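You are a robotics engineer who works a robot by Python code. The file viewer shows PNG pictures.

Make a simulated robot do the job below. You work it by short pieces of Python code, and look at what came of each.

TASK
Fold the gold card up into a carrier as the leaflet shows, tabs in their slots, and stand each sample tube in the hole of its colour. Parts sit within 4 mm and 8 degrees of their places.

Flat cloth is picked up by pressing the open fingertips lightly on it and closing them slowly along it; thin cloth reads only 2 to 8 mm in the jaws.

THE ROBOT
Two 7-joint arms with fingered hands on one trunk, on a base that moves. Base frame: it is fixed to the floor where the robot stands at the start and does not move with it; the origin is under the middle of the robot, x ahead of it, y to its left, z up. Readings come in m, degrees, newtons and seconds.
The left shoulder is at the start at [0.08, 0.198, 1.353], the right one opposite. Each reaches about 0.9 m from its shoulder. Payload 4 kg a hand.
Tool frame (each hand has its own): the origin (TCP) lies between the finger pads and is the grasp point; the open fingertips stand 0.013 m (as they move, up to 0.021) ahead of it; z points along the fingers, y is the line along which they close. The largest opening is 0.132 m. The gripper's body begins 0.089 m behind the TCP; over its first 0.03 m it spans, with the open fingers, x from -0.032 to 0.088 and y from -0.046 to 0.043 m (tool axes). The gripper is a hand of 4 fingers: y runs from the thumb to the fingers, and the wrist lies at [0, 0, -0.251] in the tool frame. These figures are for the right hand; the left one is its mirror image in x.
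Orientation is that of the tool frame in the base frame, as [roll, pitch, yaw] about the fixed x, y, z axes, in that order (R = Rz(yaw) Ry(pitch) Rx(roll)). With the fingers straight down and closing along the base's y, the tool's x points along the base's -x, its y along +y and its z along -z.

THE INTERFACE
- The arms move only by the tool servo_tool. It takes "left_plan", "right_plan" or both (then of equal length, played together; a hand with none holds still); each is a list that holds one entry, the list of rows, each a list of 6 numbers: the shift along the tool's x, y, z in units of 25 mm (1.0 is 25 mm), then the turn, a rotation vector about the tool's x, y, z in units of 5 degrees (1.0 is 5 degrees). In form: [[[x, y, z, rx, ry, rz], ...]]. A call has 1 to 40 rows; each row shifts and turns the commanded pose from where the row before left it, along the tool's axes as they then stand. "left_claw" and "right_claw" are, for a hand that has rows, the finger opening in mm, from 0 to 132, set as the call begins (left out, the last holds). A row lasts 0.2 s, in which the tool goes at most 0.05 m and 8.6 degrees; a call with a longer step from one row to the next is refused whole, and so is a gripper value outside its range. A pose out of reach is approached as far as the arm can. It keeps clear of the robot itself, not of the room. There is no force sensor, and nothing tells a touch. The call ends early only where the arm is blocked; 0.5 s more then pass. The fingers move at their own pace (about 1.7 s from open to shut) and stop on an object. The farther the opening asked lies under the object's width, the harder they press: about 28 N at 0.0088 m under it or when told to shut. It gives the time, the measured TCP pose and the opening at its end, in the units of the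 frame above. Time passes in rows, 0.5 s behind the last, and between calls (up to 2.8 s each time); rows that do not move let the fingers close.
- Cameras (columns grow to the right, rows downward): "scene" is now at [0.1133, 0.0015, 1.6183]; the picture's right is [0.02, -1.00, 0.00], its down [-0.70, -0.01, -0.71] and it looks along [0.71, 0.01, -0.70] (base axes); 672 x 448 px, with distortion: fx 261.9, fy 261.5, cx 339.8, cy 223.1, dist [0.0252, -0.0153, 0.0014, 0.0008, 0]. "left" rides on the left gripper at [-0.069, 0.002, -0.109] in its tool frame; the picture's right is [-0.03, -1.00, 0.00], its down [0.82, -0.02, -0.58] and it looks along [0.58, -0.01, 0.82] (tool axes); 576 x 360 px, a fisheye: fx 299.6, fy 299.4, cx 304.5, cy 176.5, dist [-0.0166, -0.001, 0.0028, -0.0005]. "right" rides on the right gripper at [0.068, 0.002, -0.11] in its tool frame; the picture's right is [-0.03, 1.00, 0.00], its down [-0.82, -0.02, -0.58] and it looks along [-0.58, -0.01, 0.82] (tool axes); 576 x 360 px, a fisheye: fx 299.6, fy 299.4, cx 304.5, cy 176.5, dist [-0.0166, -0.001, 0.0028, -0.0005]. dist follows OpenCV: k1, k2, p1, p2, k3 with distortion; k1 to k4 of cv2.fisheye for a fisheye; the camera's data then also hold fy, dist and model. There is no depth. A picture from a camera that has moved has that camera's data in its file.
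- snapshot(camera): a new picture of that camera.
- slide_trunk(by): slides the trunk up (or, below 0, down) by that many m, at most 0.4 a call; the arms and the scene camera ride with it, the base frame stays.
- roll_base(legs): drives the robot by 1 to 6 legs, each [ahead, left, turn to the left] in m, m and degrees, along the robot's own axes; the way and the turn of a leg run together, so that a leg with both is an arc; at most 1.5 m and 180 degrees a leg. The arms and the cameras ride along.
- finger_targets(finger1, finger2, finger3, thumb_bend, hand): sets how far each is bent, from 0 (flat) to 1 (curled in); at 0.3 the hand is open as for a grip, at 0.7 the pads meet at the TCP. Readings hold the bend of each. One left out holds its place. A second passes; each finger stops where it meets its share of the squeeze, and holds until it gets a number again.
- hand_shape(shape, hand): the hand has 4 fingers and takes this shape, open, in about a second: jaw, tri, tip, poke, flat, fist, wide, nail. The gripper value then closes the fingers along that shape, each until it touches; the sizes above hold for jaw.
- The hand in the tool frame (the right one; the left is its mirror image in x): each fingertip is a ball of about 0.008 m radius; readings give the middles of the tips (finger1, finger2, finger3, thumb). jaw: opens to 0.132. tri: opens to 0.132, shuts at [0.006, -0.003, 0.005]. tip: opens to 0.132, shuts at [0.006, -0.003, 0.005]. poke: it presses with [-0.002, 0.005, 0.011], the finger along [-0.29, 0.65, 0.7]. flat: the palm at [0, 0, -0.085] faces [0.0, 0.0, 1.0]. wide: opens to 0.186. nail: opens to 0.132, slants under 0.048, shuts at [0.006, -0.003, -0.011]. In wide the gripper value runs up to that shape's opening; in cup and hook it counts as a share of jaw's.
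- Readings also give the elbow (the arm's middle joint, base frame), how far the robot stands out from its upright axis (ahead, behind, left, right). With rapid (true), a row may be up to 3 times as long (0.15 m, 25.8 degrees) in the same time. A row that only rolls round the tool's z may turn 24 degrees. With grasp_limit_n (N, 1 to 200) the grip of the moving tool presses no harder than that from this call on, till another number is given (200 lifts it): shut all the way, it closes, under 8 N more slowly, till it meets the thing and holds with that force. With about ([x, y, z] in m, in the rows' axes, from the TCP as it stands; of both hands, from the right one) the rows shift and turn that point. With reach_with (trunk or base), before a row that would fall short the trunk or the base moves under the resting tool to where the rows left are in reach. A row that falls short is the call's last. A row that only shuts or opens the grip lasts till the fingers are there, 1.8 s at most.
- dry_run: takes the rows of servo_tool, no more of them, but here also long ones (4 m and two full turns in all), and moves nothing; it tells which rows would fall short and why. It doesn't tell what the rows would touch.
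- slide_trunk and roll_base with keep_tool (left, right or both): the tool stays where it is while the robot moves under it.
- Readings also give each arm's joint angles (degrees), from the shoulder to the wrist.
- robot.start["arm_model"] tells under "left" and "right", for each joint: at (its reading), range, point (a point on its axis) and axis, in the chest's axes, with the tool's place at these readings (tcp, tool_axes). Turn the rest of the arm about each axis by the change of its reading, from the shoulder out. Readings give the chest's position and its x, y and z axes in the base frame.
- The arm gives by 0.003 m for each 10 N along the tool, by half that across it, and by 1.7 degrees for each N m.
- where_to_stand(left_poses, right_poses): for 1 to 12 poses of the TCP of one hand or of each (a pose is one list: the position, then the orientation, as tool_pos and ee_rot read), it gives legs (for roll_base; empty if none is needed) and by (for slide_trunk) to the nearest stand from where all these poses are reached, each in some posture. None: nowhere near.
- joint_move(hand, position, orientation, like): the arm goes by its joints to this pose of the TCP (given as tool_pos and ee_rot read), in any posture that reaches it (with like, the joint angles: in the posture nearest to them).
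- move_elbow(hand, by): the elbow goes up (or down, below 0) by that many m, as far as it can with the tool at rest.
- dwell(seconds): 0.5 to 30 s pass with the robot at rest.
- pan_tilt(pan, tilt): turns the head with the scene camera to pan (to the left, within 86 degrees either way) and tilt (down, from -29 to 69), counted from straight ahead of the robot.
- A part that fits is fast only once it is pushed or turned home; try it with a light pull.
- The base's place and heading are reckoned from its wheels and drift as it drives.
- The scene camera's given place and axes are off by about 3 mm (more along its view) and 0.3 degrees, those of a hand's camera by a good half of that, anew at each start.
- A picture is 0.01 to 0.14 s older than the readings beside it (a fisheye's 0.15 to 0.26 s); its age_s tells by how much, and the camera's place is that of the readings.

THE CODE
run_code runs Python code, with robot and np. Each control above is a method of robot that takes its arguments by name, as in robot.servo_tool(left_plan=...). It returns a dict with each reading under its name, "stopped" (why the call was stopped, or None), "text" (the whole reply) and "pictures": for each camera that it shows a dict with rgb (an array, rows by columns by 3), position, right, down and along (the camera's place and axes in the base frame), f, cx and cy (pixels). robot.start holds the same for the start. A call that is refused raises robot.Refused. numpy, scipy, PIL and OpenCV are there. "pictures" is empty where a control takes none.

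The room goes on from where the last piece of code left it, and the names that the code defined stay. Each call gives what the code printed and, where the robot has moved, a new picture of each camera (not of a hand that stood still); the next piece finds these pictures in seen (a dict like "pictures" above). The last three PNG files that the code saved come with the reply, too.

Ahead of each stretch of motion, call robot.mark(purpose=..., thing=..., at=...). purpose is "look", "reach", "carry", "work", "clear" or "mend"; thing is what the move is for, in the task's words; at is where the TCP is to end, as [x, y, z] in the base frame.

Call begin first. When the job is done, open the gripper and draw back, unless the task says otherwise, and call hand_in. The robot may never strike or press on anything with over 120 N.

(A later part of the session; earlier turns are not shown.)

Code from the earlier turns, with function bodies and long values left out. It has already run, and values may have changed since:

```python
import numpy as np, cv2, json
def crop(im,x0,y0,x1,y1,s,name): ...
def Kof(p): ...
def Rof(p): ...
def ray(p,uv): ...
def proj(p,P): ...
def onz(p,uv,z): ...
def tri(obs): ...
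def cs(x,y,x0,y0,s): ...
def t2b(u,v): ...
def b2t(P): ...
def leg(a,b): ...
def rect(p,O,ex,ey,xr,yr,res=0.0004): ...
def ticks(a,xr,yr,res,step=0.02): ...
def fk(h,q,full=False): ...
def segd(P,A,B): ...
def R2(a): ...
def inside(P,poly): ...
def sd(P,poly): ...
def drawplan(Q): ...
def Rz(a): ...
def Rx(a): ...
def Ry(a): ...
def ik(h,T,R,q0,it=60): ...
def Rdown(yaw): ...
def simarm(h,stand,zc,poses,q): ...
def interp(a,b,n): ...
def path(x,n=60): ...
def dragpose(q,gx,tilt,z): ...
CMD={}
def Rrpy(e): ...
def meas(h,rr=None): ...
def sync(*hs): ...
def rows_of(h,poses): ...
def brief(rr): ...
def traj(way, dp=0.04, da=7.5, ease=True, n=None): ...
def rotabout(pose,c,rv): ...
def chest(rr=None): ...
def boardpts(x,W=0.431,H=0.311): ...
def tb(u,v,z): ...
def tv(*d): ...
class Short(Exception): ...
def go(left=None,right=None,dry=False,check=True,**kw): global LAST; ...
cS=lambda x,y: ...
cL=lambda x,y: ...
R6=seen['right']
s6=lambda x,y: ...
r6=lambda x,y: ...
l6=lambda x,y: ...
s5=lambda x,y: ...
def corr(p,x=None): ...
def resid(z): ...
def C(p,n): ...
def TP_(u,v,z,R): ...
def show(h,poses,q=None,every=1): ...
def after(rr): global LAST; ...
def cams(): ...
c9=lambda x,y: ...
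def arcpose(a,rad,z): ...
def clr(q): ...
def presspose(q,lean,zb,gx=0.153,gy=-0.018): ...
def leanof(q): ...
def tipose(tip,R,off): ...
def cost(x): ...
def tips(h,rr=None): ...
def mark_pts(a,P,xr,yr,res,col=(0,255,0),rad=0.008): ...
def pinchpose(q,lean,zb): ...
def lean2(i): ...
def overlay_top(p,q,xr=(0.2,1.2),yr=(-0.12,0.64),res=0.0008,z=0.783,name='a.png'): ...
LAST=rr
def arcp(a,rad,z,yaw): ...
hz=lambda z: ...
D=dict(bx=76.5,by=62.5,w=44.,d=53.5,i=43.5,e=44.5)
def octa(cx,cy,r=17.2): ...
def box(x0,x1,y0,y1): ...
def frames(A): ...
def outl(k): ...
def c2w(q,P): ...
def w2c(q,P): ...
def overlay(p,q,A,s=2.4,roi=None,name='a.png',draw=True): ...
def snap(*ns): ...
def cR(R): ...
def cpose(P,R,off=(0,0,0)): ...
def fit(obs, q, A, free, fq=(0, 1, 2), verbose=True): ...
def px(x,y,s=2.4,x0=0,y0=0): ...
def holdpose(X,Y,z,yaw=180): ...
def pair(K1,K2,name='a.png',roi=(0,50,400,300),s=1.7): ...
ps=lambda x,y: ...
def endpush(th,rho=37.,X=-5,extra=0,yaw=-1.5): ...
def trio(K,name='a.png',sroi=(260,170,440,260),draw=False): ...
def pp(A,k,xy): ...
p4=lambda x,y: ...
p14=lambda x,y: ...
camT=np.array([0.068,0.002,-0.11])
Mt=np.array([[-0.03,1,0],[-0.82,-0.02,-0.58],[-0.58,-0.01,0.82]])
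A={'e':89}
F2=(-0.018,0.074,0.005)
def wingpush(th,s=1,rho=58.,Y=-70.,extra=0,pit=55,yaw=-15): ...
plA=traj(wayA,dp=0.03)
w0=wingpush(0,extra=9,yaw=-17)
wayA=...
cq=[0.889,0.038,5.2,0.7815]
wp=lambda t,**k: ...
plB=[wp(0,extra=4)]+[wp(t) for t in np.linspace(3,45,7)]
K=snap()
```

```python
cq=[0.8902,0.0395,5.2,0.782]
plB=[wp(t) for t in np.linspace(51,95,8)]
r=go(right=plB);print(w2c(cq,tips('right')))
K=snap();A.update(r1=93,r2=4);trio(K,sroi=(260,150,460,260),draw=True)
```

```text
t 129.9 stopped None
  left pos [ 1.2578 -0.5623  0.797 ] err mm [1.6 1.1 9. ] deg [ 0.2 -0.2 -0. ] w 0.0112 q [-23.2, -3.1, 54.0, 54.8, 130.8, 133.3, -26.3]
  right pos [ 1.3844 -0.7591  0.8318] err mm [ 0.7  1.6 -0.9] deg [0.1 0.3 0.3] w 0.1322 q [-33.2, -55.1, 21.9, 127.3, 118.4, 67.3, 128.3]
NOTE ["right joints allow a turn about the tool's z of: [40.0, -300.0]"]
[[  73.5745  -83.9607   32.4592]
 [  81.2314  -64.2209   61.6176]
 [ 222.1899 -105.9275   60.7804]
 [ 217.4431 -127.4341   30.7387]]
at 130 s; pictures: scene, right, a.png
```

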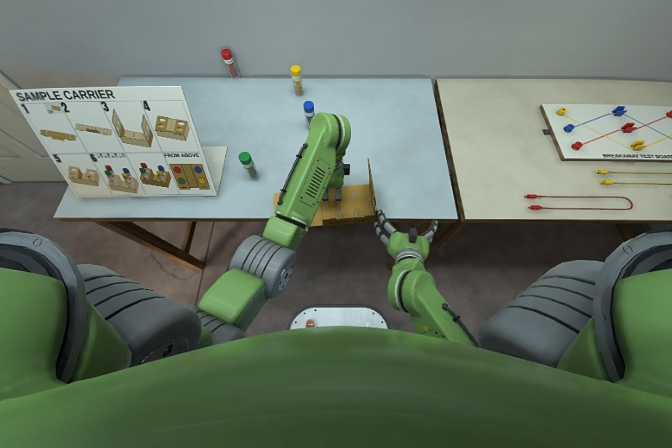

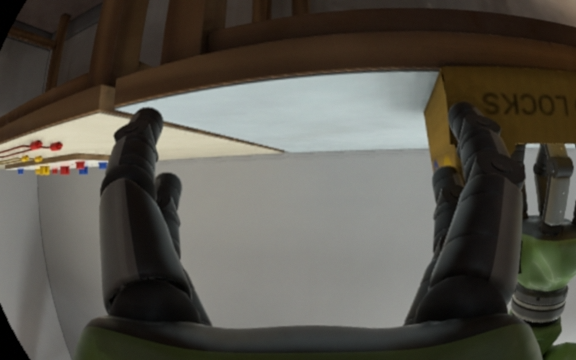

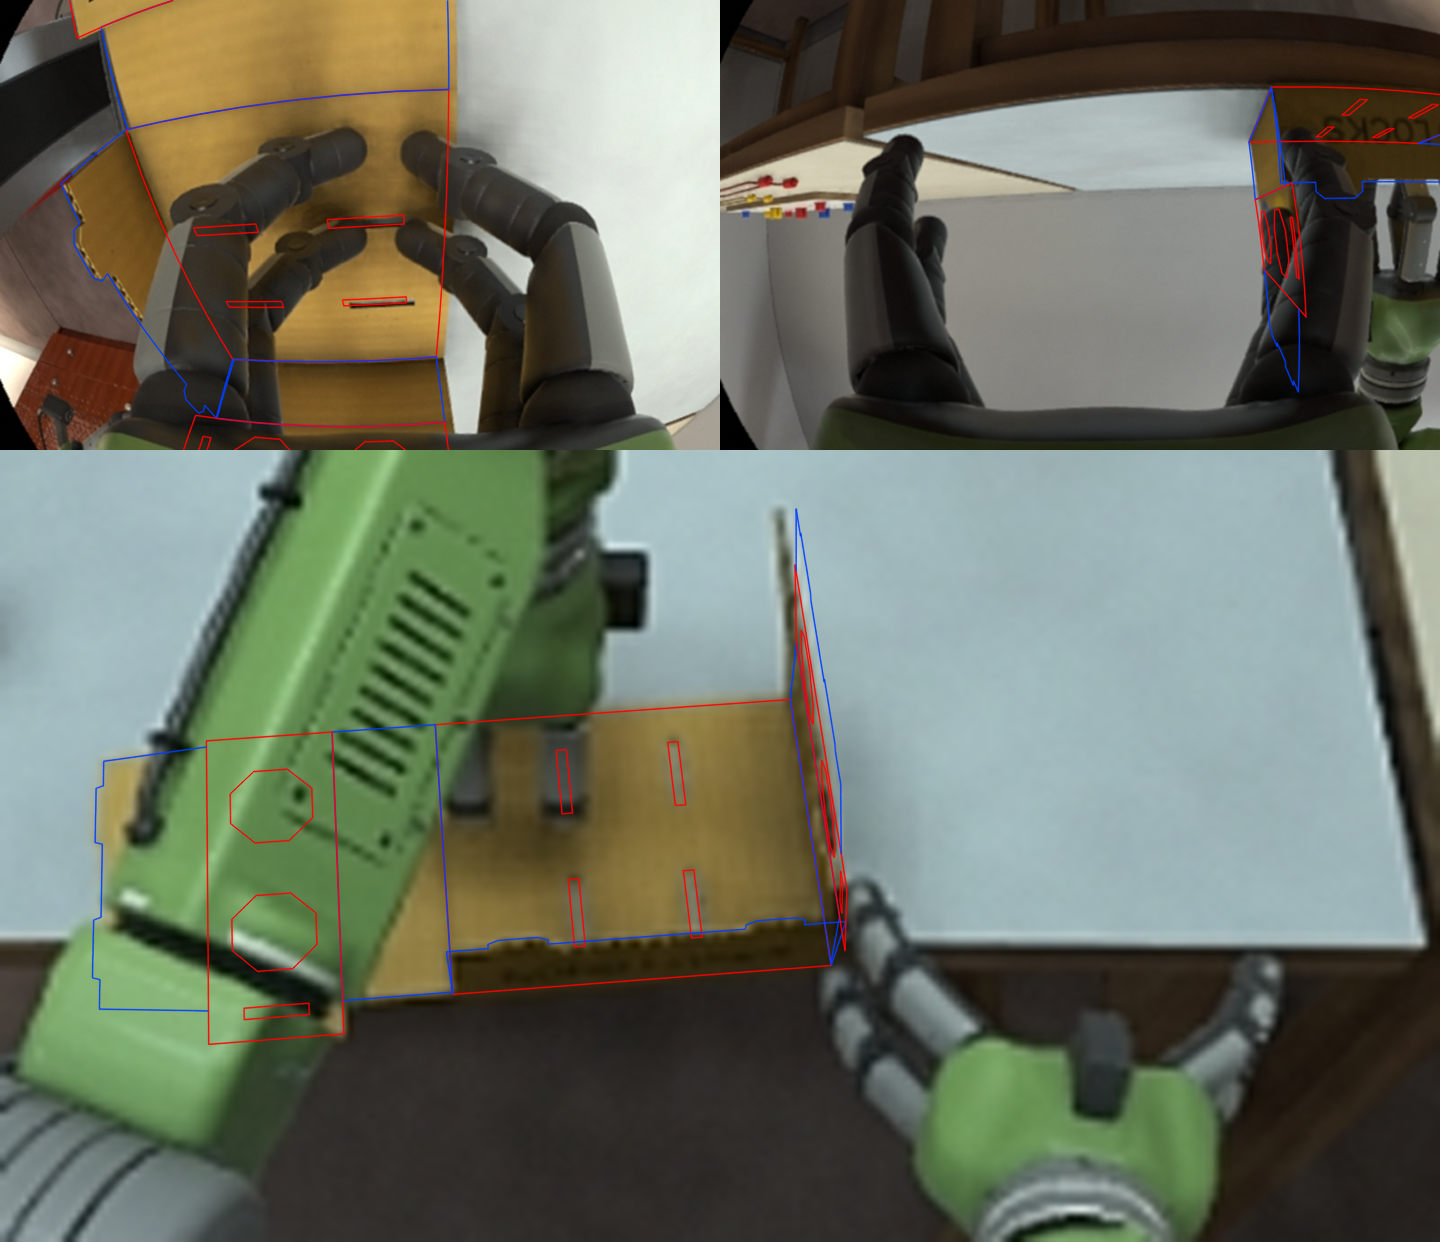

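```python
def HP(P,pit=0,yaw=0,spin=90,roll=0,off=(0,0,0)): return cpose(P,Rz(yaw)@Rx(pit)@Ry(roll)@Rdown(spin),off)
FL=(0.018,-0.074,0.005)   # left hand: upper fingertip on the card's side
def ballL(t1,ph,rp,Y,pit,yaw,extra=0,t3=None,s=-1):
    t3=(0.2*max(rp-53.7,0) if t3 is None else t3)
    a1=np.radians(t1);a2=a1+np.radians(ph);a3=a2+np.radians(t3)
    P=np.array([77,0.])+44.3*np.array([np.cos(a1),np.sin(a1)])+min(rp,53.7)*np.array([np.cos(a2),np.sin(a2)])+max(rp-53.7,0)*np.array([np.cos(a3),np.sin(a3)])
    a=a3 if rp>53.7 else a2
    al=np.arcsin(np.clip(np.cos(np.radians(pit))*np.cos(a),0,0.65)) if pit>20 else 0
    n=9/np.cos(al)+np.clip(Y+61,0,12)*np.tan(al)+extra
    P=P+n*np.array([np.sin(a),-np.cos(a)])
    if s<0: return HP([-P[0],Y,P[1]],pit,yaw,270,off=FL)
    return HP([P[0],Y,P[1]],pit,-yaw,90,off=F2)
LW=[(0,0,66,-53,55,17),(8,7,66,-53,55,17),(22,15,66,-53,55,15),(42,19,65,-53,52,9),(58,20,64,-50,45,2),(64,20,61,-25,26,-3),(69,20,59,3,8,-2),(75,20,58,18,0,0),(90,20,57,18,0,0),(100,22,56,18,0,0),(101,36,53,18,0,0)]
l0=ballL(*LW[0],extra=10)
print(w2c(cq,CMD['left'][0]),w2c(cq,CMD['right'][0]),w2c(cq,l0[0]))
pL,RL=CMD['left']
c1R=[wp(t,extra=e) for t,e in((88,0),(78,0),(66,1),(55,3),(49,7))]
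c1R.append((c1R[-1][0]+cR(np.eye(3))@[0,-0.015,0],c1R[-1][1]));c1R.append((c1R[-1][0]+cR(np.eye(3))@[0,-0.025,0],c1R[-1][1]))
c1L=[CMD['left']]*4+[(pL+[0,0,z],RL) for z in(0.007,0.016,0.035)]
holdR=lambda z: HP([55,10,z],0,0,180)
wR=[c1R[-1],HP([165,-150,70],42,0,105),HP([110,-125,100],24,0,128),HP([62,-50,105],8,0,165),HP([55,6,90],0,0,180),holdR(30)]
wL=[c1L[-1],HP([-48,30,80],0,0,182),HP([-95,-45,90],8,0,205),HP([-190,-135,60],32,5,245),(l0[0]+cR(np.eye(3))@[0,-0.045,0.0],l0[1]),l0]
c2R=traj(wR);c2L=traj(wL);print(len(c2R),len(c2L))
c3L=traj([l0]+[ballL(*w) for w in LW],dp=0.03)
_=show('right',c1R+c2R,every=4);print();_=show('left',c1L+c2L+c3L,every=4)
rr=go(left=c1L+c2L,right=c1R+c2R,dry=True)
```

```text
[-43.9735  35.2426   6.    ] [ 147.1126 -101.4256   50.6716] [-113.4468  -45.1545  -37.9004]
19 19
[ 1.053 -0.047  0.832] [-30. -55.  22. 128. 120.  65. 127.] 0.0 [ 1.17 -0.51  0.99] [ 1.01 -0.25  0.98]
[ 1.098 -0.045  0.804] [ -5. -56.  20. 124. 145.  42. 109.] 0.0001 [ 1.08 -0.55  1.  ] [ 1.06 -0.25  0.95]
[ 1.09  -0.088  0.82 ] [  4. -53.  -0. 143. 163.  45.  78.] 0.0078 [ 1.05 -0.59  1.02] [ 1.07 -0.28  0.98]
[ 1.053 -0.09   0.86 ] [  4. -52.  17. 146. 160.  88.  35.] 0.0002 [ 1.05 -0.54  0.99] [ 1.07 -0.24  1.06]
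[ 1.001 -0.062  0.883] [-15. -43.  47. 124. 126. 136.   3.] 0.0 [ 1.08 -0.41  0.96] [ 1.01 -0.15  1.12]
[ 0.962 -0.012  0.886] [-18. -37.  73.  87. 116. 150. -31.] 0.0 [ 1.06 -0.31  1.  ] [ 0.97 -0.05  1.13]
[0.944 0.053 0.831] [-17. -14.  64.  61. 122. 145. -46.] 0.0 [ 1.03 -0.23  1.01] [0.94 0.05 1.08]
[0.944 0.054 0.812] [-17. -12.  59.  63. 125. 141. -43.] 0.0 [ 1.03 -0.23  0.99] [0.94 0.05 1.06]

[0.843 0.071 0.788] [-23.  -3.  52.  55. 132. 132. -25.] 0.0001 [ 0.72 -0.21  1.  ] [0.84 0.07 1.04]
[0.843 0.071 0.795] [-23.  -3.  54.  55. 131. 133. -26.] 0.0001 [ 0.73 -0.21  1.  ] [0.84 0.07 1.05]
[0.834 0.053 0.863] [-23. -11.  70.  55. 120. 148. -27.] 0.0 [ 0.72 -0.22  1.03] [0.83 0.05 1.11]
[ 0.785 -0.031  0.867] [-25. -38.  65.  95. 118. 144.   3.] 0.0001 [ 0.67 -0.34  0.98] [ 0.79 -0.08  1.11]
[ 0.735 -0.088  0.849] [-28. -47.  34. 131. 126. 119.  47.] 0.0 [ 0.61 -0.45  0.96] [ 0.75 -0.2   1.07]
[ 0.743 -0.091  0.802] [-53. -43.  15. 130. 111. 101. 108.] 0.0 [ 0.54 -0.44  0.96] [ 0.78 -0.25  0.99]
[ 0.783 -0.035  0.744] [-59. -24.   7. 107.  95. 100. 144.] 0.0 [ 0.6  -0.38  0.92] [ 0.86 -0.23  0.89]
[ 0.79  -0.017  0.815] [-56. -26.  14. 115.  94. 105. 128.] 0.0 [ 0.61 -0.38  0.92] [ 0.86 -0.21  0.96]
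[ 0.85  -0.022  0.874] [-50. -23.  28. 119. 107. 123.  91.] 0.0002 [ 0.66 -0.35  0.93] [ 0.87 -0.18  1.07]
[0.862 0.016 0.884] [-32. -14.  58.  82. 104. 159.  52.] 0.0 [ 0.72 -0.26  0.99] [ 0.86 -0.03  1.13]
[0.928 0.043 0.873] [-34.   6.  50.  62. 108. 162.  57.] 0.0 [ 0.77 -0.2   1.02] [0.93 0.04 1.12]
right hand would fall short: row 9, 10, 11, 12 (row 9: the arm would meet the robot's body; short by 0.009 m and 5.0 degrees; another posture of the arm reaches the last pose; with reach_with the robot looks for a place from which the rows are in reach)
left fingertips at the last pose, as now bent (base frame): [[1.174, -0.62, 0.726], [1.176, -0.599, 0.755], [1.15, -0.597, 0.755], [1.148, -0.618, 0.726]]
right fingertips at the last pose, as now bent (base frame): [[1.328, -0.697, 0.807], [1.294, -0.683, 0.806], [1.347, -0.546, 0.806], [1.382, -0.558, 0.806]]
at 130 s; pictures: scene
```

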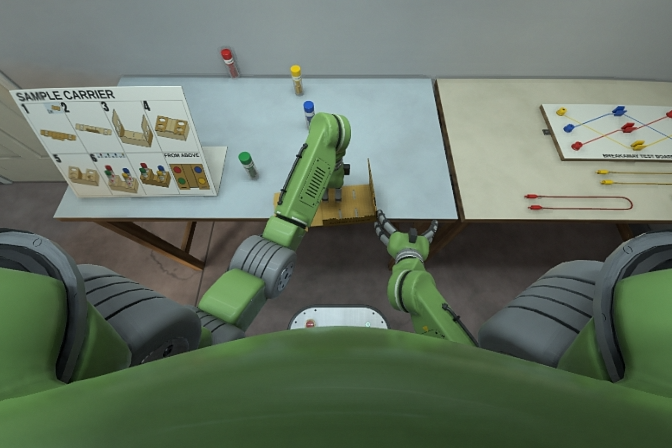

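```python
FL=(0.018,0.074,0.005)
l0=ballL(*LW[0],extra=10)
def tipR(t,y,extra=0,Y=-68):
    b=wingpush(t,rho=62,Y=Y,yaw=-17,extra=extra);P=b[0]+b[1]@F2
    return (P-b[1]@[-0.018,y,0.005],b[1])
c1R=[tipR(t,y,e,Y) for t,y,e,Y in((87,0.068,0,-67),(77,0.060,0,-67),(66,0.052,1,-67),(56,0.044,2,-68),(50,0.037,4,-70),(49,0.036,6,-80),(50,0.036,10,-94))]
print([w2c(cq,p_[0]).round(0).tolist() for p_ in c1R])
wR=[c1R[-1],HP([130,-122,72],38,-18,105),HP([100,-105,98],20,-8,132),HP([62,-50,105],6,0,165),HP([55,6,90],0,0,180),holdR(30)]
wL=[c1L[-1],HP([-48,30,80],0,0,182),HP([-100,-40,92],6,0,205),HP([-195,-115,62],30,14,240),(l0[0]+cR(np.eye(3))@[0.012,-0.040,0.012],l0[1]),l0]
c2R=traj(wR);c2L=traj(wL);print(len(c2R),len(c2L))
c3L=traj([l0]+[ballL(*w) for w in LW],dp=0.03)
_=show('right',c1R+c2R,every=4);print();_=show('left',c1L+c2L+c3L,every=3)
rr=go(left=c1L+c2L,right=c1R+c2R,dry=True)
```

```text
[[150.0, -101.0, 50.0], [154.0, -98.0, 46.0], [159.0, -96.0, 40.0], [161.0, -95.0, 32.0], [161.0, -95.0, 25.0], [160.0, -104.0, 25.0], [162.0, -118.0, 23.0]]
19 19
[ 1.049 -0.047  0.832] [-32. -55.  22. 127. 119.  67. 128.] 0.0001 [ 1.17 -0.51  0.99] [ 1.01 -0.25  0.98]
[ 1.059 -0.04   0.807] [-26. -53.  20. 123. 123.  58. 128.] 0.0001 [ 1.15 -0.52  0.99] [ 1.02 -0.24  0.95]
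[ 1.047 -0.067  0.829] [-30. -58.  27. 129. 127.  75. 109.] 0.0 [ 1.16 -0.51  0.99] [ 1.01 -0.25  1.  ]
[ 1.016 -0.064  0.866] [-22. -57.  50. 123. 131. 108.  56.] 0.0001 [ 1.11 -0.46  0.98] [ 1.   -0.19  1.08]
[ 0.992 -0.047  0.881] [-18. -56.  73. 102. 128. 129.  14.] 0.0 [ 1.08 -0.39  1.  ] [ 0.99 -0.12  1.12]
[ 0.962 -0.012  0.886] [-18. -47.  90.  72. 126. 138. -20.] 0.0 [ 1.06 -0.32  1.03] [ 0.97 -0.05  1.13]
[0.944 0.053 0.832] [-17. -21.  83.  41. 132. 131. -36.] 0.0 [ 1.03 -0.24  1.04] [0.94 0.05 1.08]
[0.944 0.054 0.812] [-17. -20.  80.  42. 135. 128. -34.] 0.0 [ 1.03 -0.24  1.04] [0.94 0.05 1.06]

[0.843 0.071 0.788] [-23.  -3.  52.  55. 132. 132. -25.] 0.0001 [ 0.72 -0.21  1.  ] [0.84 0.07 1.04]
[0.843 0.071 0.788] [-23.  -3.  52.  55. 132. 132. -25.] 0.0001 [ 0.72 -0.21  1.  ] [0.84 0.07 1.04]
[0.843 0.071 0.823] [-23.  -4.  59.  53. 127. 139. -30.] 0.0 [ 0.73 -0.21  1.01] [0.84 0.07 1.07]
[0.818 0.03  0.868] [-23. -20.  73.  62. 118. 149. -21.] 0.0 [ 0.71 -0.25  1.02] [0.82 0.02 1.12]
[ 0.778 -0.024  0.869] [-23. -37.  68.  91. 116. 146.   0.] 0.0001 [ 0.67 -0.33  0.99] [ 0.78 -0.07  1.12]
[ 0.742 -0.059  0.856] [-25. -42.  47. 118. 119. 133.  30.] 0.0 [ 0.64 -0.4   0.96] [ 0.76 -0.15  1.09]
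[ 0.706 -0.093  0.843] [-31. -47.  29. 133. 118. 116.  66.] 0.0002 [ 0.6  -0.46  0.96] [ 0.75 -0.21  1.06]
[ 0.68  -0.103  0.795] [-43. -49.   9. 135. 115.  88. 118.] 0.0 [ 0.53 -0.49  0.99] [ 0.74 -0.27  0.98]
[ 0.651 -0.089  0.75 ] [-45. -44.   0. 124. 103.  77. 153.] 0.0002 [ 0.52 -0.49  0.98] [ 0.73 -0.28  0.89]
[ 0.645 -0.071  0.787] [-34. -46.   3. 130. 110.  71. 141.] 0.0 [ 0.55 -0.52  0.98] [ 0.72 -0.26  0.93]
[ 0.683 -0.056  0.858] [-29. -49.  14. 140. 124.  79. 112.] 0.0 [ 0.58 -0.51  0.98] [ 0.72 -0.24  1.02]
[ 0.705 -0.025  0.876] [-14. -38.  34. 129. 132. 117.  64.] 0.0 [ 0.65 -0.42  0.94] [ 0.71 -0.15  1.09]
[0.714 0.008 0.884] [ -9. -31.  67.  89. 113. 154.  35.] 0.0 [ 0.68 -0.3   0.99] [ 0.72 -0.03  1.13]
[0.77  0.029 0.883] [-15. -22.  77.  62. 109. 161.  39.] 0.0 [ 0.69 -0.25  1.03] [0.77 0.03 1.13]
[0.781 0.03  0.873] [-17. -20.  73.  64. 109. 161.  41.] 0.0 [ 0.7  -0.25  1.02] [0.78 0.03 1.12]
every row is in reach
left fingertips at the last pose, as now bent (base frame): [[1.027, -0.608, 0.726], [1.028, -0.587, 0.755], [1.002, -0.585, 0.755], [1.001, -0.606, 0.726]]
right fingertips at the last pose, as now bent (base frame): [[1.328, -0.697, 0.807], [1.294, -0.683, 0.806], [1.348, -0.546, 0.806], [1.383, -0.559, 0.806]]
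at 130 s; pictures: scene
```

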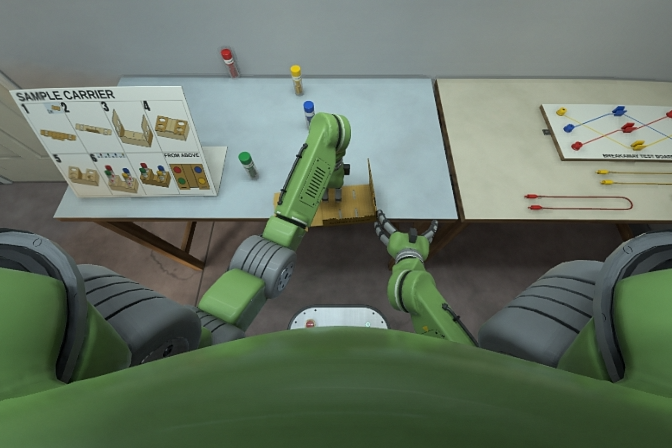

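```python
def handspheres(h,w):
    ty=w/2+8;f=(ty-23)/51
    J=np.array([[ty,5,8],[34+33.5*f,-15.5-3.9*f,10],[44.5+11.7*f,-44.5-6.4*f,11],[30,-88,12]])
    ch=np.vstack([np.linspace(J[i],J[i+1],5)[:-1] for i in range(3)]+[J[3:]])
    S_=[];nm=[]
    m=1 if h=='right' else -1
    for name,sx,sy in(('f1',1,1),('f2',-1,1),('f3',-1,-1),('th',1,-1)):
        for k,c in enumerate(ch): S_.append([m*sx*18,sy*c[0],c[1],c[2]]);nm.append(name+'.%d'%k)
    for x in(-23,0,23):
        for y in(-34,-17,0,17,34):
            for z in(-97,-112,-127): S_.append([x,y,z,12]);nm.append('palm')
    for x,z in((75,-102),(75,-118),(55,-125)): S_.append([m*x,0,z,14]);nm.append('cam')
    for z in(-140,-160,-180): S_.append([-m*48,0,z,13]);nm.append('brk')
    for z in(-160,-200,-250): S_.append([0,0,z,45 if z>-240 else 60]);nm.append('wrist')
    return np.array(S_,float),nm
_G={}
def cardpts(A):
    P=[];N=[]
    for k in frames(A):
        if k not in _G:
            O=outl(k);lo,hi=O[0].min(0),O[0].max(0)
            g=np.array(np.meshgrid(np.arange(lo[0]+.1,hi[0],2.5),np.arange(lo[1]+.1,hi[1],2.5))).reshape(2,-1).T
            m=inside(g,O[0])
            for L in O[1:]:
                if len(L)==9: m&=~inside(g,L)
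            e=np.vstack([np.linspace(O[0][j],O[0][(j+1)%len(O[0])],30) for j in range(len(O[0]))])
            _G[k]=np.vstack([g[m],e])
        P.append(pp(A,k,_G[k]));N+=[k]*len(_G[k])
    return np.vstack(P),N
from scipy.spatial import cKDTree
def clear(h,poses,w,A,n=1):
    ws=np.broadcast_to(w,len(poses));out=[]
    As=A if isinstance(A,list) else [A]*len(poses);last=None
    for i,((T,R),wi,Ai) in enumerate(zip(poses,ws,As)):
        if Ai is not last: P,N=cardpts(Ai);tr=cKDTree(P);last=Ai
        S_,nm=handspheres(h,wi);c=w2c(cq,T+S_[:,:3]/1000@R.T);d,j=tr.query(c);d=d-S_[:,3]-1
        seen_=set();row=[]
        for k in np.argsort(d):
            key=(nm[k].split('.')[0],N[j[k]])
            if key in seen_: continue
            seen_.add(key);row.append('%s/%s %.0f'%(nm[k],N[j[k]],d[k]))
            if len(row)==n: break
        out.append('%d:'%i+','.join(row))
    print(' | '.join(out))
A50=dict(e=89,r1=52)
clear('right',c1R[-2:]+c2R,56,A50);print()
clear('left',c2L,np.minimum(10+np.arange(1,len(c2L)+1)*15.6,132),A50);print()
clear('left',[ballL(*w) for w in LW],132,[dict(A50,l1=w[0],l2=w[1],l3=0.2*max(w[2]-53.7,0)) for w in LW],n=3)
```

```text
0:f2.2/r2 5 | 1:f2.1/r2 18 | 2:f2.0/r2 13 | 3:f2.0/r2 11 | 4:f2.0/r2 22 | 5:f3.0/r2 29 | 6:f3.0/r2 21 | 7:f3.0/r2 15 | 8:f3.0/r2 14 | 9:f3.0/r2 18 | 10:th.0/r2 20 | 11:th.0/r2 14 | 12:th.0/r3 17 | 13:th.0/r3 23 | 14:th.0/r3 31 | 15:th.0/r2 39 | 16:f2.0/e 38 | 17:f2.0/e 33 | 18:f2.0/e 40 | 19:f1.0/r1 22 | 20:th.0/r1 10

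0:f1.0/base 47 | 1:f1.1/e 52 | 2:f2.0/e 33 | 3:f2.0/e 23 | 4:f2.0/e 27 | 5:f2.0/e 30 | 6:f2.0/e 35 | 7:f2.0/e 39 | 8:f2.0/e 40 | 9:f2.0/e 43 | 10:f2.0/e 49 | 11:f2.0/l2 49 | 12:f2.0/l2 37 | 13:f2.0/l2 25 | 14:f2.0/l2 16 | 15:f2.0/l2 10 | 16:f2.0/l2 11 | 17:f2.3/l2 6 | 18:f2.5/l2 6

0:f2.3/l3 -1,f2.5/l2 4,f1.4/l2 25 | 1:f2.3/l3 -1,f2.5/l2 8,f1.4/l2 23 | 2:f2.2/l3 -1,f1.4/l2 18,palm/l3 76 | 3:f2.2/l3 0,f1.2/l2 11,palm/l3 74 | 4:f2.0/l3 1,f1.0/l2 6,palm/l3 72 | 5:f2.0/l3 1,f1.0/l2 4,f1.2/l3 5 | 6:f2.0/l3 0,f1.0/l3 1,palm/l3 62 | 7:f2.0/l3 0,f1.0/l3 0,palm/l3 68 | 8:f2.0/l3 0,f1.0/l3 0,palm/l3 78 | 9:f2.0/l3 0,f1.0/l3 0,palm/l3 87 | 10:f2.0/l2 0,f1.0/l3 0,f2.1/l3 5
at 130 s; pictures: none, as the robot has not moved
```

```python
import inspect
K=snap(); trio(K,'a.png',draw=False); trio(K,'b.png',draw=True)
for nm,L in (('c1L',c1L),('c1R',c1R),('c2L',c2L),('c2R',c2R),('c3L',c3L)):
    print(nm,[w2c(cq,p[0]).round(0).tolist() for p in L])
print(LAST['text'])
print(F2,FL)
```

```text
c1L [[-44.0, 35.0, 6.0], [-44.0, 35.0, 6.0], [-44.0, 35.0, 6.0], [-44.0, 35.0, 6.0], [-44.0, 35.0, 13.0], [-44.0, 35.0, 22.0], [-44.0, 35.0, 41.0]]
c1R [[150.0, -101.0, 50.0], [154.0, -98.0, 46.0], [159.0, -96.0, 40.0], [161.0, -95.0, 32.0], [161.0, -95.0, 25.0], [160.0, -104.0, 25.0], [162.0, -118.0, 23.0]]
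c2L [[-46.0, 33.0, 61.0], [-56.0, 19.0, 82.0], [-72.0, -3.0, 86.0], [-89.0, -25.0, 89.0], [-104.0, -43.0, 91.0], [-117.0, -54.0, 87.0], [-130.0, -64.0, 82.0], [-143.0, -74.0, 78.0], [-156.0, -85.0, 74.0], [-170.0, -95.0, 70.0], [-183.0, -105.0, 66.0], [-196.0, -115.0, 61.0], [-204.0, -118.0, 45.0], [-213.0, -120.0, 29.0], [-222.0, -123.0, 13.0], [-231.0, -125.0, -3.0], [-239.0, -127.0, -19.0], [-249.0, -107.0, -32.0], [-255.0, -88.0, -38.0]]
c2R [[157.0, -119.0, 31.0], [146.0, -120.0, 47.0], [135.0, -121.0, 64.0], [127.0, -120.0, 74.0], [122.0, -117.0, 79.0], [116.0, -114.0, 84.0], [111.0, -111.0, 89.0], [105.0, -108.0, 93.0], [100.0, -105.0, 98.0], [93.0, -95.0, 99.0], [87.0, -86.0, 100.0], [80.0, -76.0, 102.0], [74.0, -67.0, 103.0], [67.0, -57.0, 104.0], [61.0, -45.0, 104.0], [58.0, -19.0, 97.0], [55.0, 6.0, 89.0], [55.0, 9.0, 50.0], [55.0, 10.0, 30.0]]
c3L [[-255.0, -88.0, -24.0], [-254.0, -88.0, 5.0], [-247.0, -86.0, 33.0], [-232.0, -82.0, 56.0], [-215.0, -76.0, 76.0], [-197.0, -69.0, 89.0], [-193.0, -58.0, 92.0], [-190.0, -47.0, 94.0], [-186.0, -37.0, 97.0], [-182.0, -26.0, 100.0], [-178.0, -15.0, 102.0], [-170.0, -4.0, 105.0], [-149.0, 0.0, 106.0], [-121.0, 0.0, 101.0], [-110.0, 0.0, 91.0]]
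time_s: 129.9
left_tool_pos: [1.2578, -0.5623, 0.797]
left_ee_rot: [-179.7, -0.1, -26.8]
left_width: 0.0112
left_shape: jaw
left_bend: [0.67, 0.67, 0.67, 0.66]
left_fingertips: [[-0.0176, 0.0126, 0.0048], [0.0176, 0.0136, 0.005], [0.0183, -0.0128, 0.0042], [-0.017, -0.0123, 0.005]]
left_joint angles: [-23.2, -3.1, 54.0, 54.8, 130.8, 133.3, -26.3]
left_elbow: [1.0257, -0.7573, 1.0026]
right_tool_pos: [1.3844, -0.7591, 0.8318]
right_ee_rot: [179.5, 54.9, -128.7]
right_width: 0.1322
right_shape: jaw
right_bend: [0.3, 0.3, 0.3, 0.3]
right_fingertips: [[0.018, 0.0749, 0.0052], [-0.018, 0.0734, 0.0057], [-0.0183, -0.0736, 0.0063], [0.0189, -0.0754, 0.0056]]
right_joint angles: [-33.2, -55.1, 21.9, 127.3, 118.4, 67.3, 128.3]
right_elbow: [1.295, -1.2235, 0.9891]
right joints allow a turn about the tool's z of: [40.0, -300.0]
trunk travel left (down, up): [-0.656, 0.184]
robot x, y, heading: [1.0571, -1.0094, 63.7]
stands out: [0.549, 0.275, 0.286, 0.376]
chest position: [1.0573, -1.0122, 1.2467]
chest axes: [[0.4452, 0.8954, 0.0008], [-0.8954, 0.4452, 0.0011], [0.0006, -0.0012, 1.0]]
head pan, tilt: [0.0, 66.1]
(-0.018, 0.074, 0.005) (0.018, 0.074, 0.005)
at 130 s; pictures: a.png, b.png
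```

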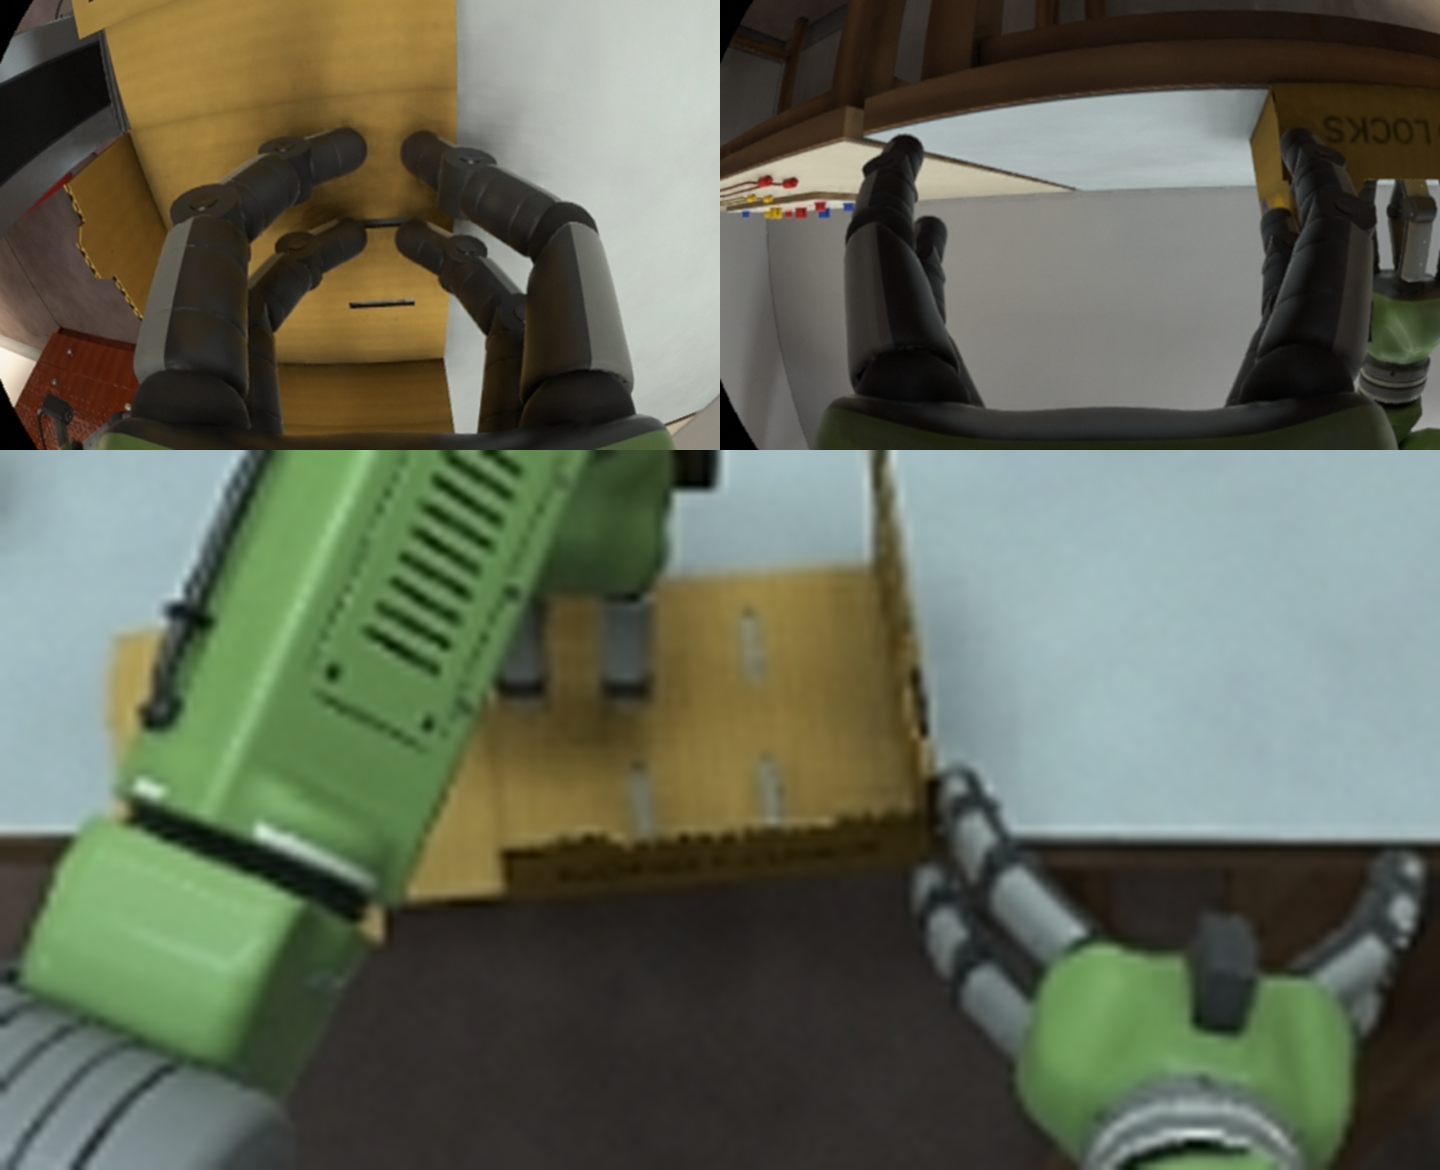

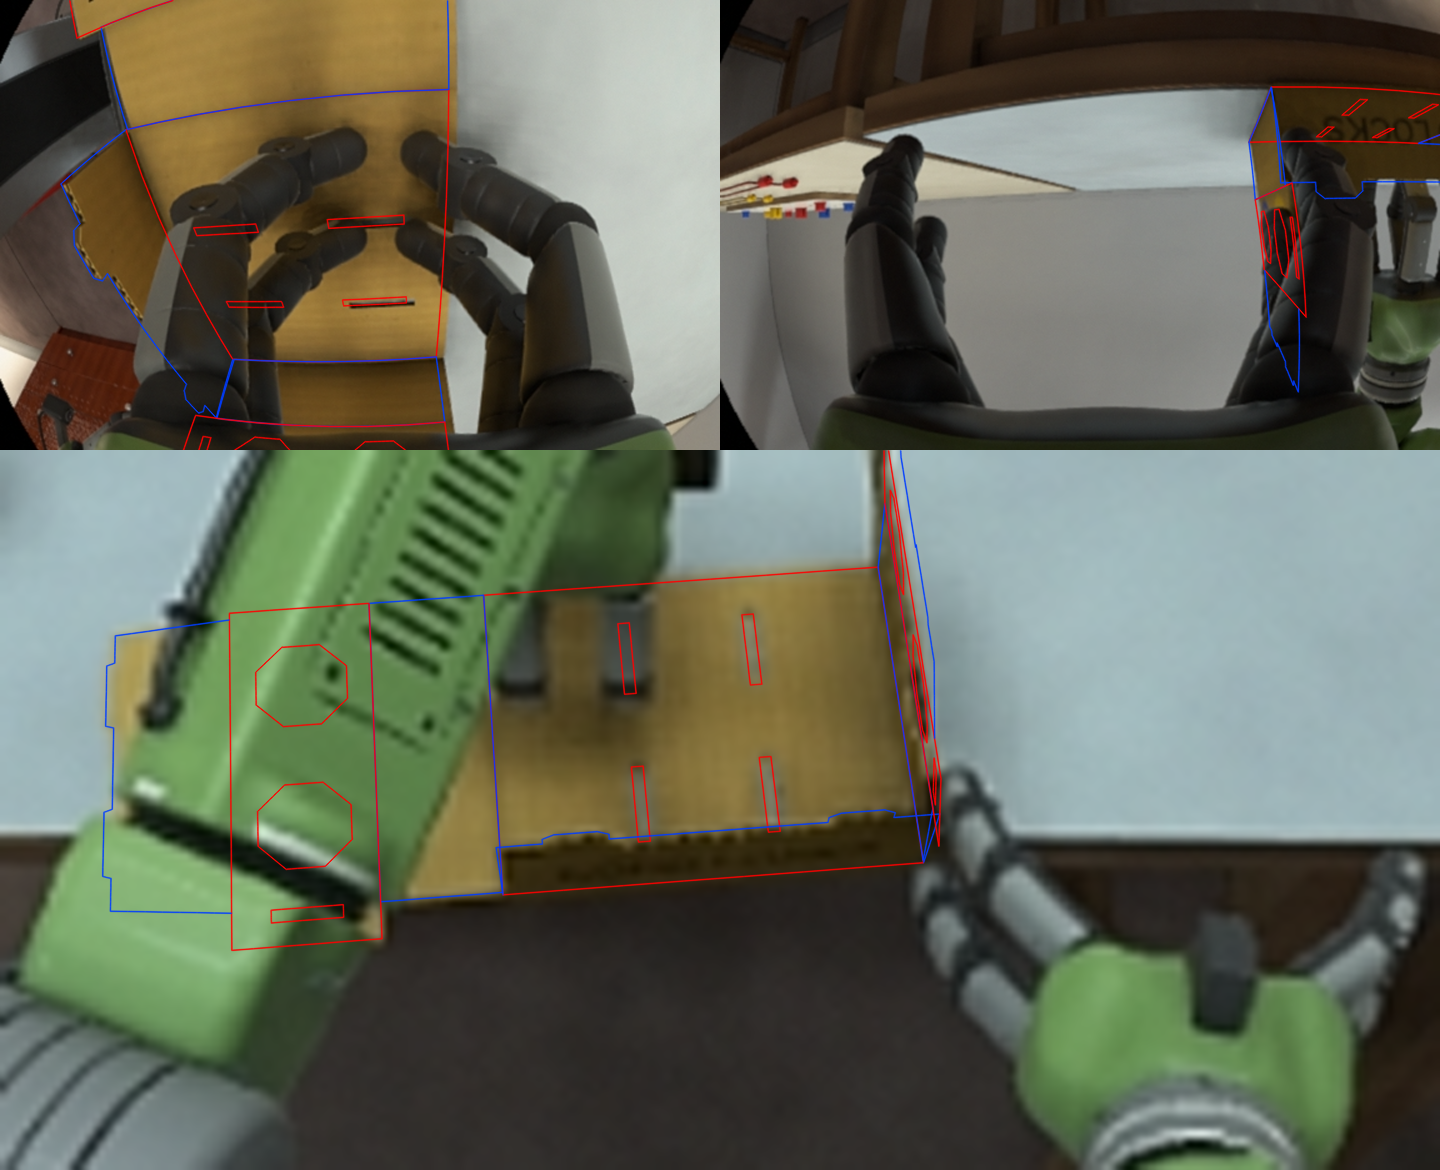

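```python
robot.mark(purpose='clear',thing='right side wall of the gold card',at=list(map(float,c1R[-1][0])))
go(left=c1L,right=c1R,right_claw=56)
K=snap(); A=dict(e=89,r1=52,r2=0); trio(K,'b.png',draw=True)
```

```text
t 132.6 stopped None
  left pos [ 1.2567 -0.5649  0.8215] err mm [ 0.5 -1.5 -1.5] deg [ 0.2 -0.1 -0. ] w 0.0107 q [-23.3, -4.5, 59.2, 53.9, 126.7, 139.1, -30.5]
  right pos [ 1.3908 -0.7799  0.8056] err mm [-0.6  2.   0.5] deg [0.1 0.2 0.5] w 0.0558 q [-30.1, -56.6, 17.5, 126.2, 119.2, 58.6, 134.3]
NOTE ["left joints allow a turn about the tool's z of: [150.0, -220.0]", "right joints allow a turn about the tool's z of: [40.0, -310.0]"]
at 133 s; pictures: scene, right, left, b.png
```

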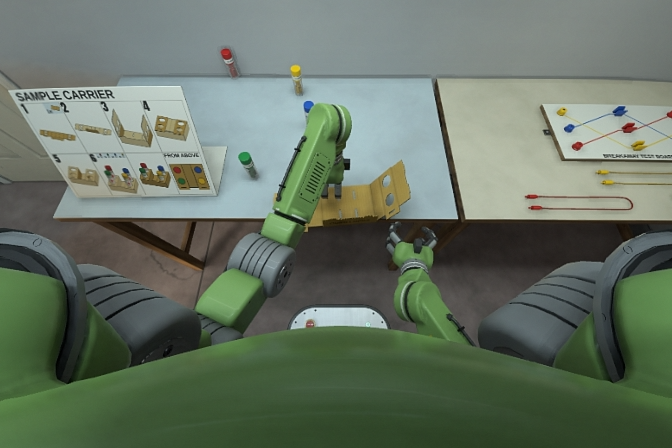

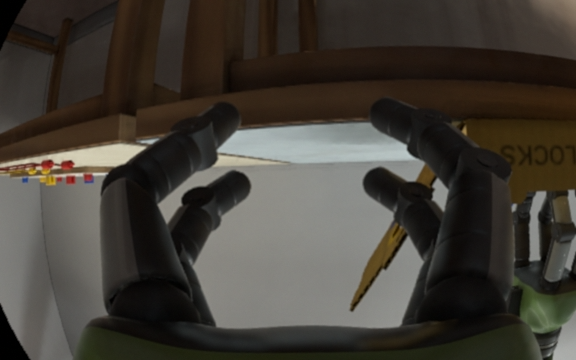

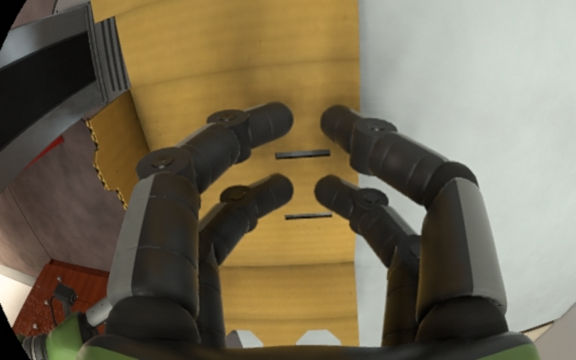

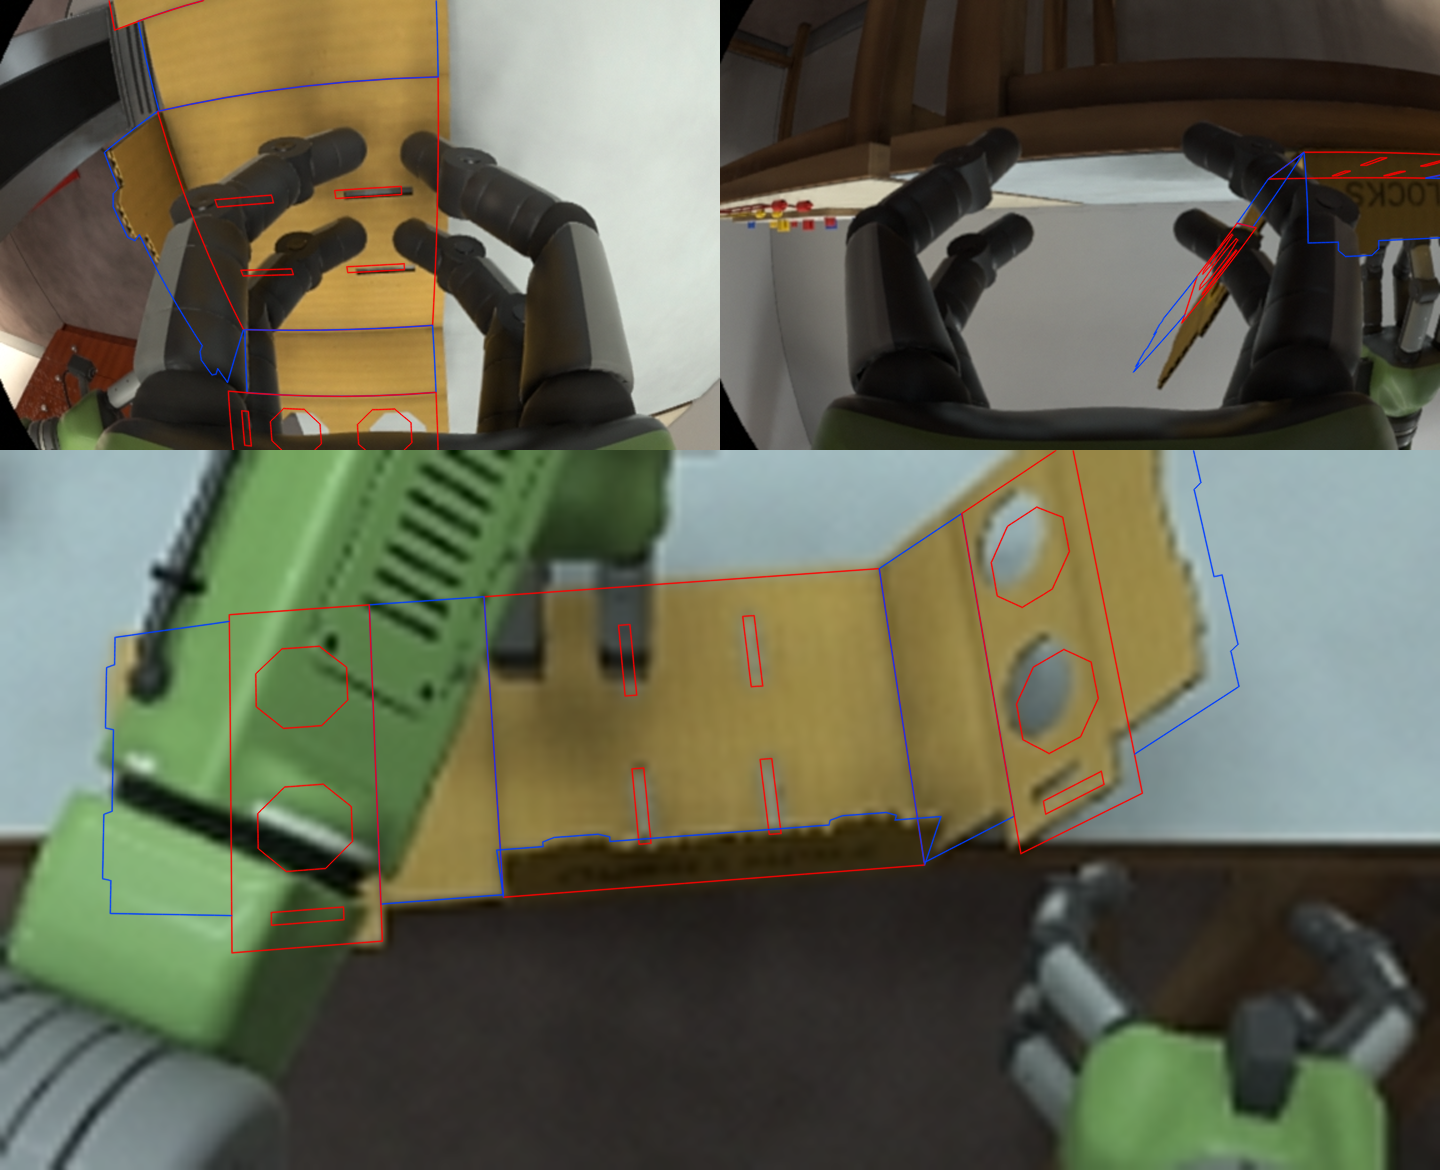

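```python
sp=lambda x,y,roi=(260,170,440,260),s=8,oy=450:np.array([roi[0]+(x+.5)/s-.5,roi[1]+(y-oy+.5)/s-.5])
hp=lambda x,y,ox=0:np.array([(x-ox+.5)/1.25-.5,(y+.5)/1.25-.5])
obs=[(K['scene'],'r3',(43.5,-58),sp(1203,675)),(K['scene'],'r2',(53.7,-77),sp(1112,785)),(K['scene'],'r2',(0,-77),sp(1012,848)),(K['scene'],'r2',(26.7,-29.5),sp(1040,685)),(K['scene'],'r2',(26.7,29.5),sp(1012,540)),(K['right'],'r3',(43.5,-58),hp(1160,387,720))]
_,A2=fit(obs,cq,A,['r1','r2','r3'],fq=())
trio(K,'b.png',draw=True) if False else None
clear('right',c2R,56,A2,2)
clear('left',c2L,np.clip(np.linspace(10,132*19/8,19),10,132),A2,1)
print(w2c(cq,c2R[-1][0]))
```

```text
[0.8902 0.0395 5.2    0.782 ] {'e': 89.0, 'r1': 55.3, 'r2': 10.6, 'r3': -12.2} res [[-0.2, 0.1], [-0.6, -0.0], [0.4, 0.5], [-0.4, 1.3], [-0.2, 1.3], [-0.6, 0.8]]
0:f2.1/r2 17,f1.0/r2 40 | 1:f2.0/r2 11,f1.0/r2 37 | 2:f2.0/r2 17,f1.0/r2 41 | 3:f2.0/r2 26,f3.0/r2 38 | 4:f3.0/r2 28,f2.0/r2 32 | 5:f3.0/r2 18,f3.2/r3 26 | 6:f3.0/r2 11,f3.1/r3 15 | 7:f3.0/r3 8,th.0/r2 27 | 8:f3.0/r3 9,th.0/r2 20 | 9:th.0/r2 8,th.2/r3 16 | 10:th.0/r3 3,f3.0/r3 25 | 11:th.0/r3 7,f3.0/r3 34 | 12:th.0/r3 15,f2.0/e 41 | 13:th.0/r3 24,f2.0/e 41 | 14:th.0/r2 31,th.1/r3 33 | 15:f2.0/e 33,f1.0/e 34 | 16:th.0/r2 37,f1.0/r2 39 | 17:f1.0/r1 20,th.0/r1 20 | 18:cam/r3 8,th.0/r1 9
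0:th.0/base 47 | 1:f1.2/e 57 | 2:f1.0/e 37 | 3:f2.0/e 25 | 4:f2.0/e 26 | 5:f2.0/e 29 | 6:f2.0/e 34 | 7:f2.0/e 38 | 8:f2.0/e 40 | 9:f2.0/e 43 | 10:f2.0/e 49 | 11:f2.0/l2 49 | 12:f2.0/l2 37 | 13:f2.0/l2 25 | 14:f2.0/l2 16 | 15:f2.0/l2 10 | 16:f2.0/l2 11 | 17:f2.3/l2 6 | 18:f2.5/l2 6
[55. 10. 30.]
at 133 s; pictures: none, as the robot has not moved
```

```python
A=dict(A2)
dY=cR(np.eye(3))@np.array([0,-1.,0])/1000; dX=cR(np.eye(3))@np.array([1.,0,0])/1000
c2Rb=[(p+dY*w,R) for (p,R),w in zip(c2R,[0,0,0,0,0,0,2,4,5,6,7,5,3,0,0,0,0,0,0])]
clear('right',c2Rb,56,A,2)
clear('right',[holdR(30),holdR(22),holdR(15)],56,A,3)
go(left=c2L,right=c2Rb,dry=True)
```

```text
0:f2.1/r2 17,f1.0/r2 40 | 1:f2.0/r2 11,f1.0/r2 37 | 2:f2.0/r2 17,f1.0/r2 41 | 3:f2.0/r2 26,f3.0/r2 38 | 4:f3.0/r2 28,f2.0/r2 32 | 5:f3.0/r2 18,f3.2/r3 26 | 6:f3.0/r2 12,f3.2/r3 19 | 7:f3.0/r2 9,f3.1/r3 14 | 8:f3.0/r3 12,th.0/r2 24 | 9:th.0/r2 11,f3.0/r3 16 | 10:th.0/r2 6,th.1/r3 10 | 11:th.0/r3 7,f3.0/r3 34 | 12:th.0/r3 15,f2.0/e 43 | 13:th.0/r3 24,f2.0/e 41 | 14:th.0/r2 31,th.1/r3 33 | 15:f2.0/e 33,f1.0/e 34 | 16:th.0/r2 37,f1.0/r2 39 | 17:f1.0/r1 20,th.0/r1 20 | 18:cam/r3 8,th.0/r1 9
0:cam/r3 8,th.0/r1 9,f1.0/r1 9 | 1:cam/r3 3,th.0/r1 4,f1.0/r1 4 | 2:cam/r3 -1,th.0/r1 0,f1.0/r1 0
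every row is in reach
left fingertips at the last pose, as now bent (base frame): [[1.027, -0.607, 0.725], [1.028, -0.587, 0.755], [1.002, -0.585, 0.755], [1.001, -0.606, 0.726]]
right fingertips at the last pose, as now bent (base frame): [[1.342, -0.661, 0.806], [1.308, -0.648, 0.806], [1.334, -0.582, 0.806], [1.368, -0.595, 0.806]]
at 133 s; pictures: scene
```

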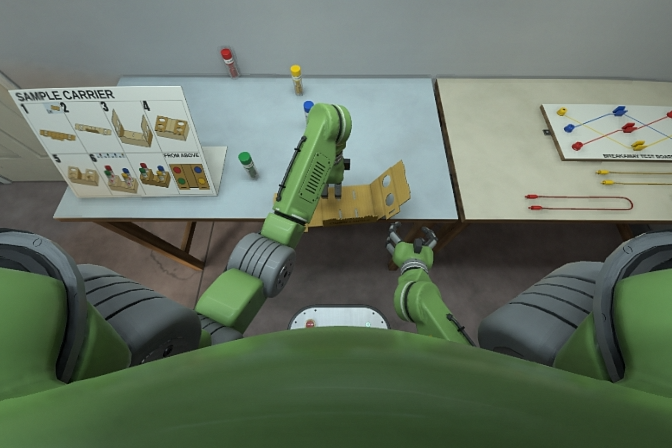

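```python
holdR=lambda z: HP([53,10,z],0,0,180)
cR_=c2Rb[:-2]+[HP([54,9,52],0,0,180),holdR(27),holdR(15),holdR(9),holdR(6)]
robot.mark(purpose='reach',thing='base and left wing of the gold card',at=list(map(float,c2L[-1][0])))
go(left=c2L,right=cR_,left_claw=132)
K=snap(); trio(K,'b.png',draw=True)
```

```text
t 138.1 stopped None
  left pos [ 1.0151 -0.6006  0.7442] err mm [0.6 0.3 0.1] deg [ 0.   0.1 -0.1] w 0.1317 q [-34.3, -44.3, 3.7, 120.5, 107.4, 66.5, 149.9]
  right pos [ 1.334  -0.6195  0.7977] err mm [-3.1  3.   9.7] deg [0.1 0.2 0.3] w 0.0563 q [-17.0, -15.3, 66.4, 52.8, 132.4, 131.2, -36.0]
NOTE ["left joints allow a turn about the tool's z of: [330.0, -20.0]", "right joints allow a turn about the tool's z of: [220.0, -140.0]"]
at 138 s; pictures: scene, right, left, b.png
```

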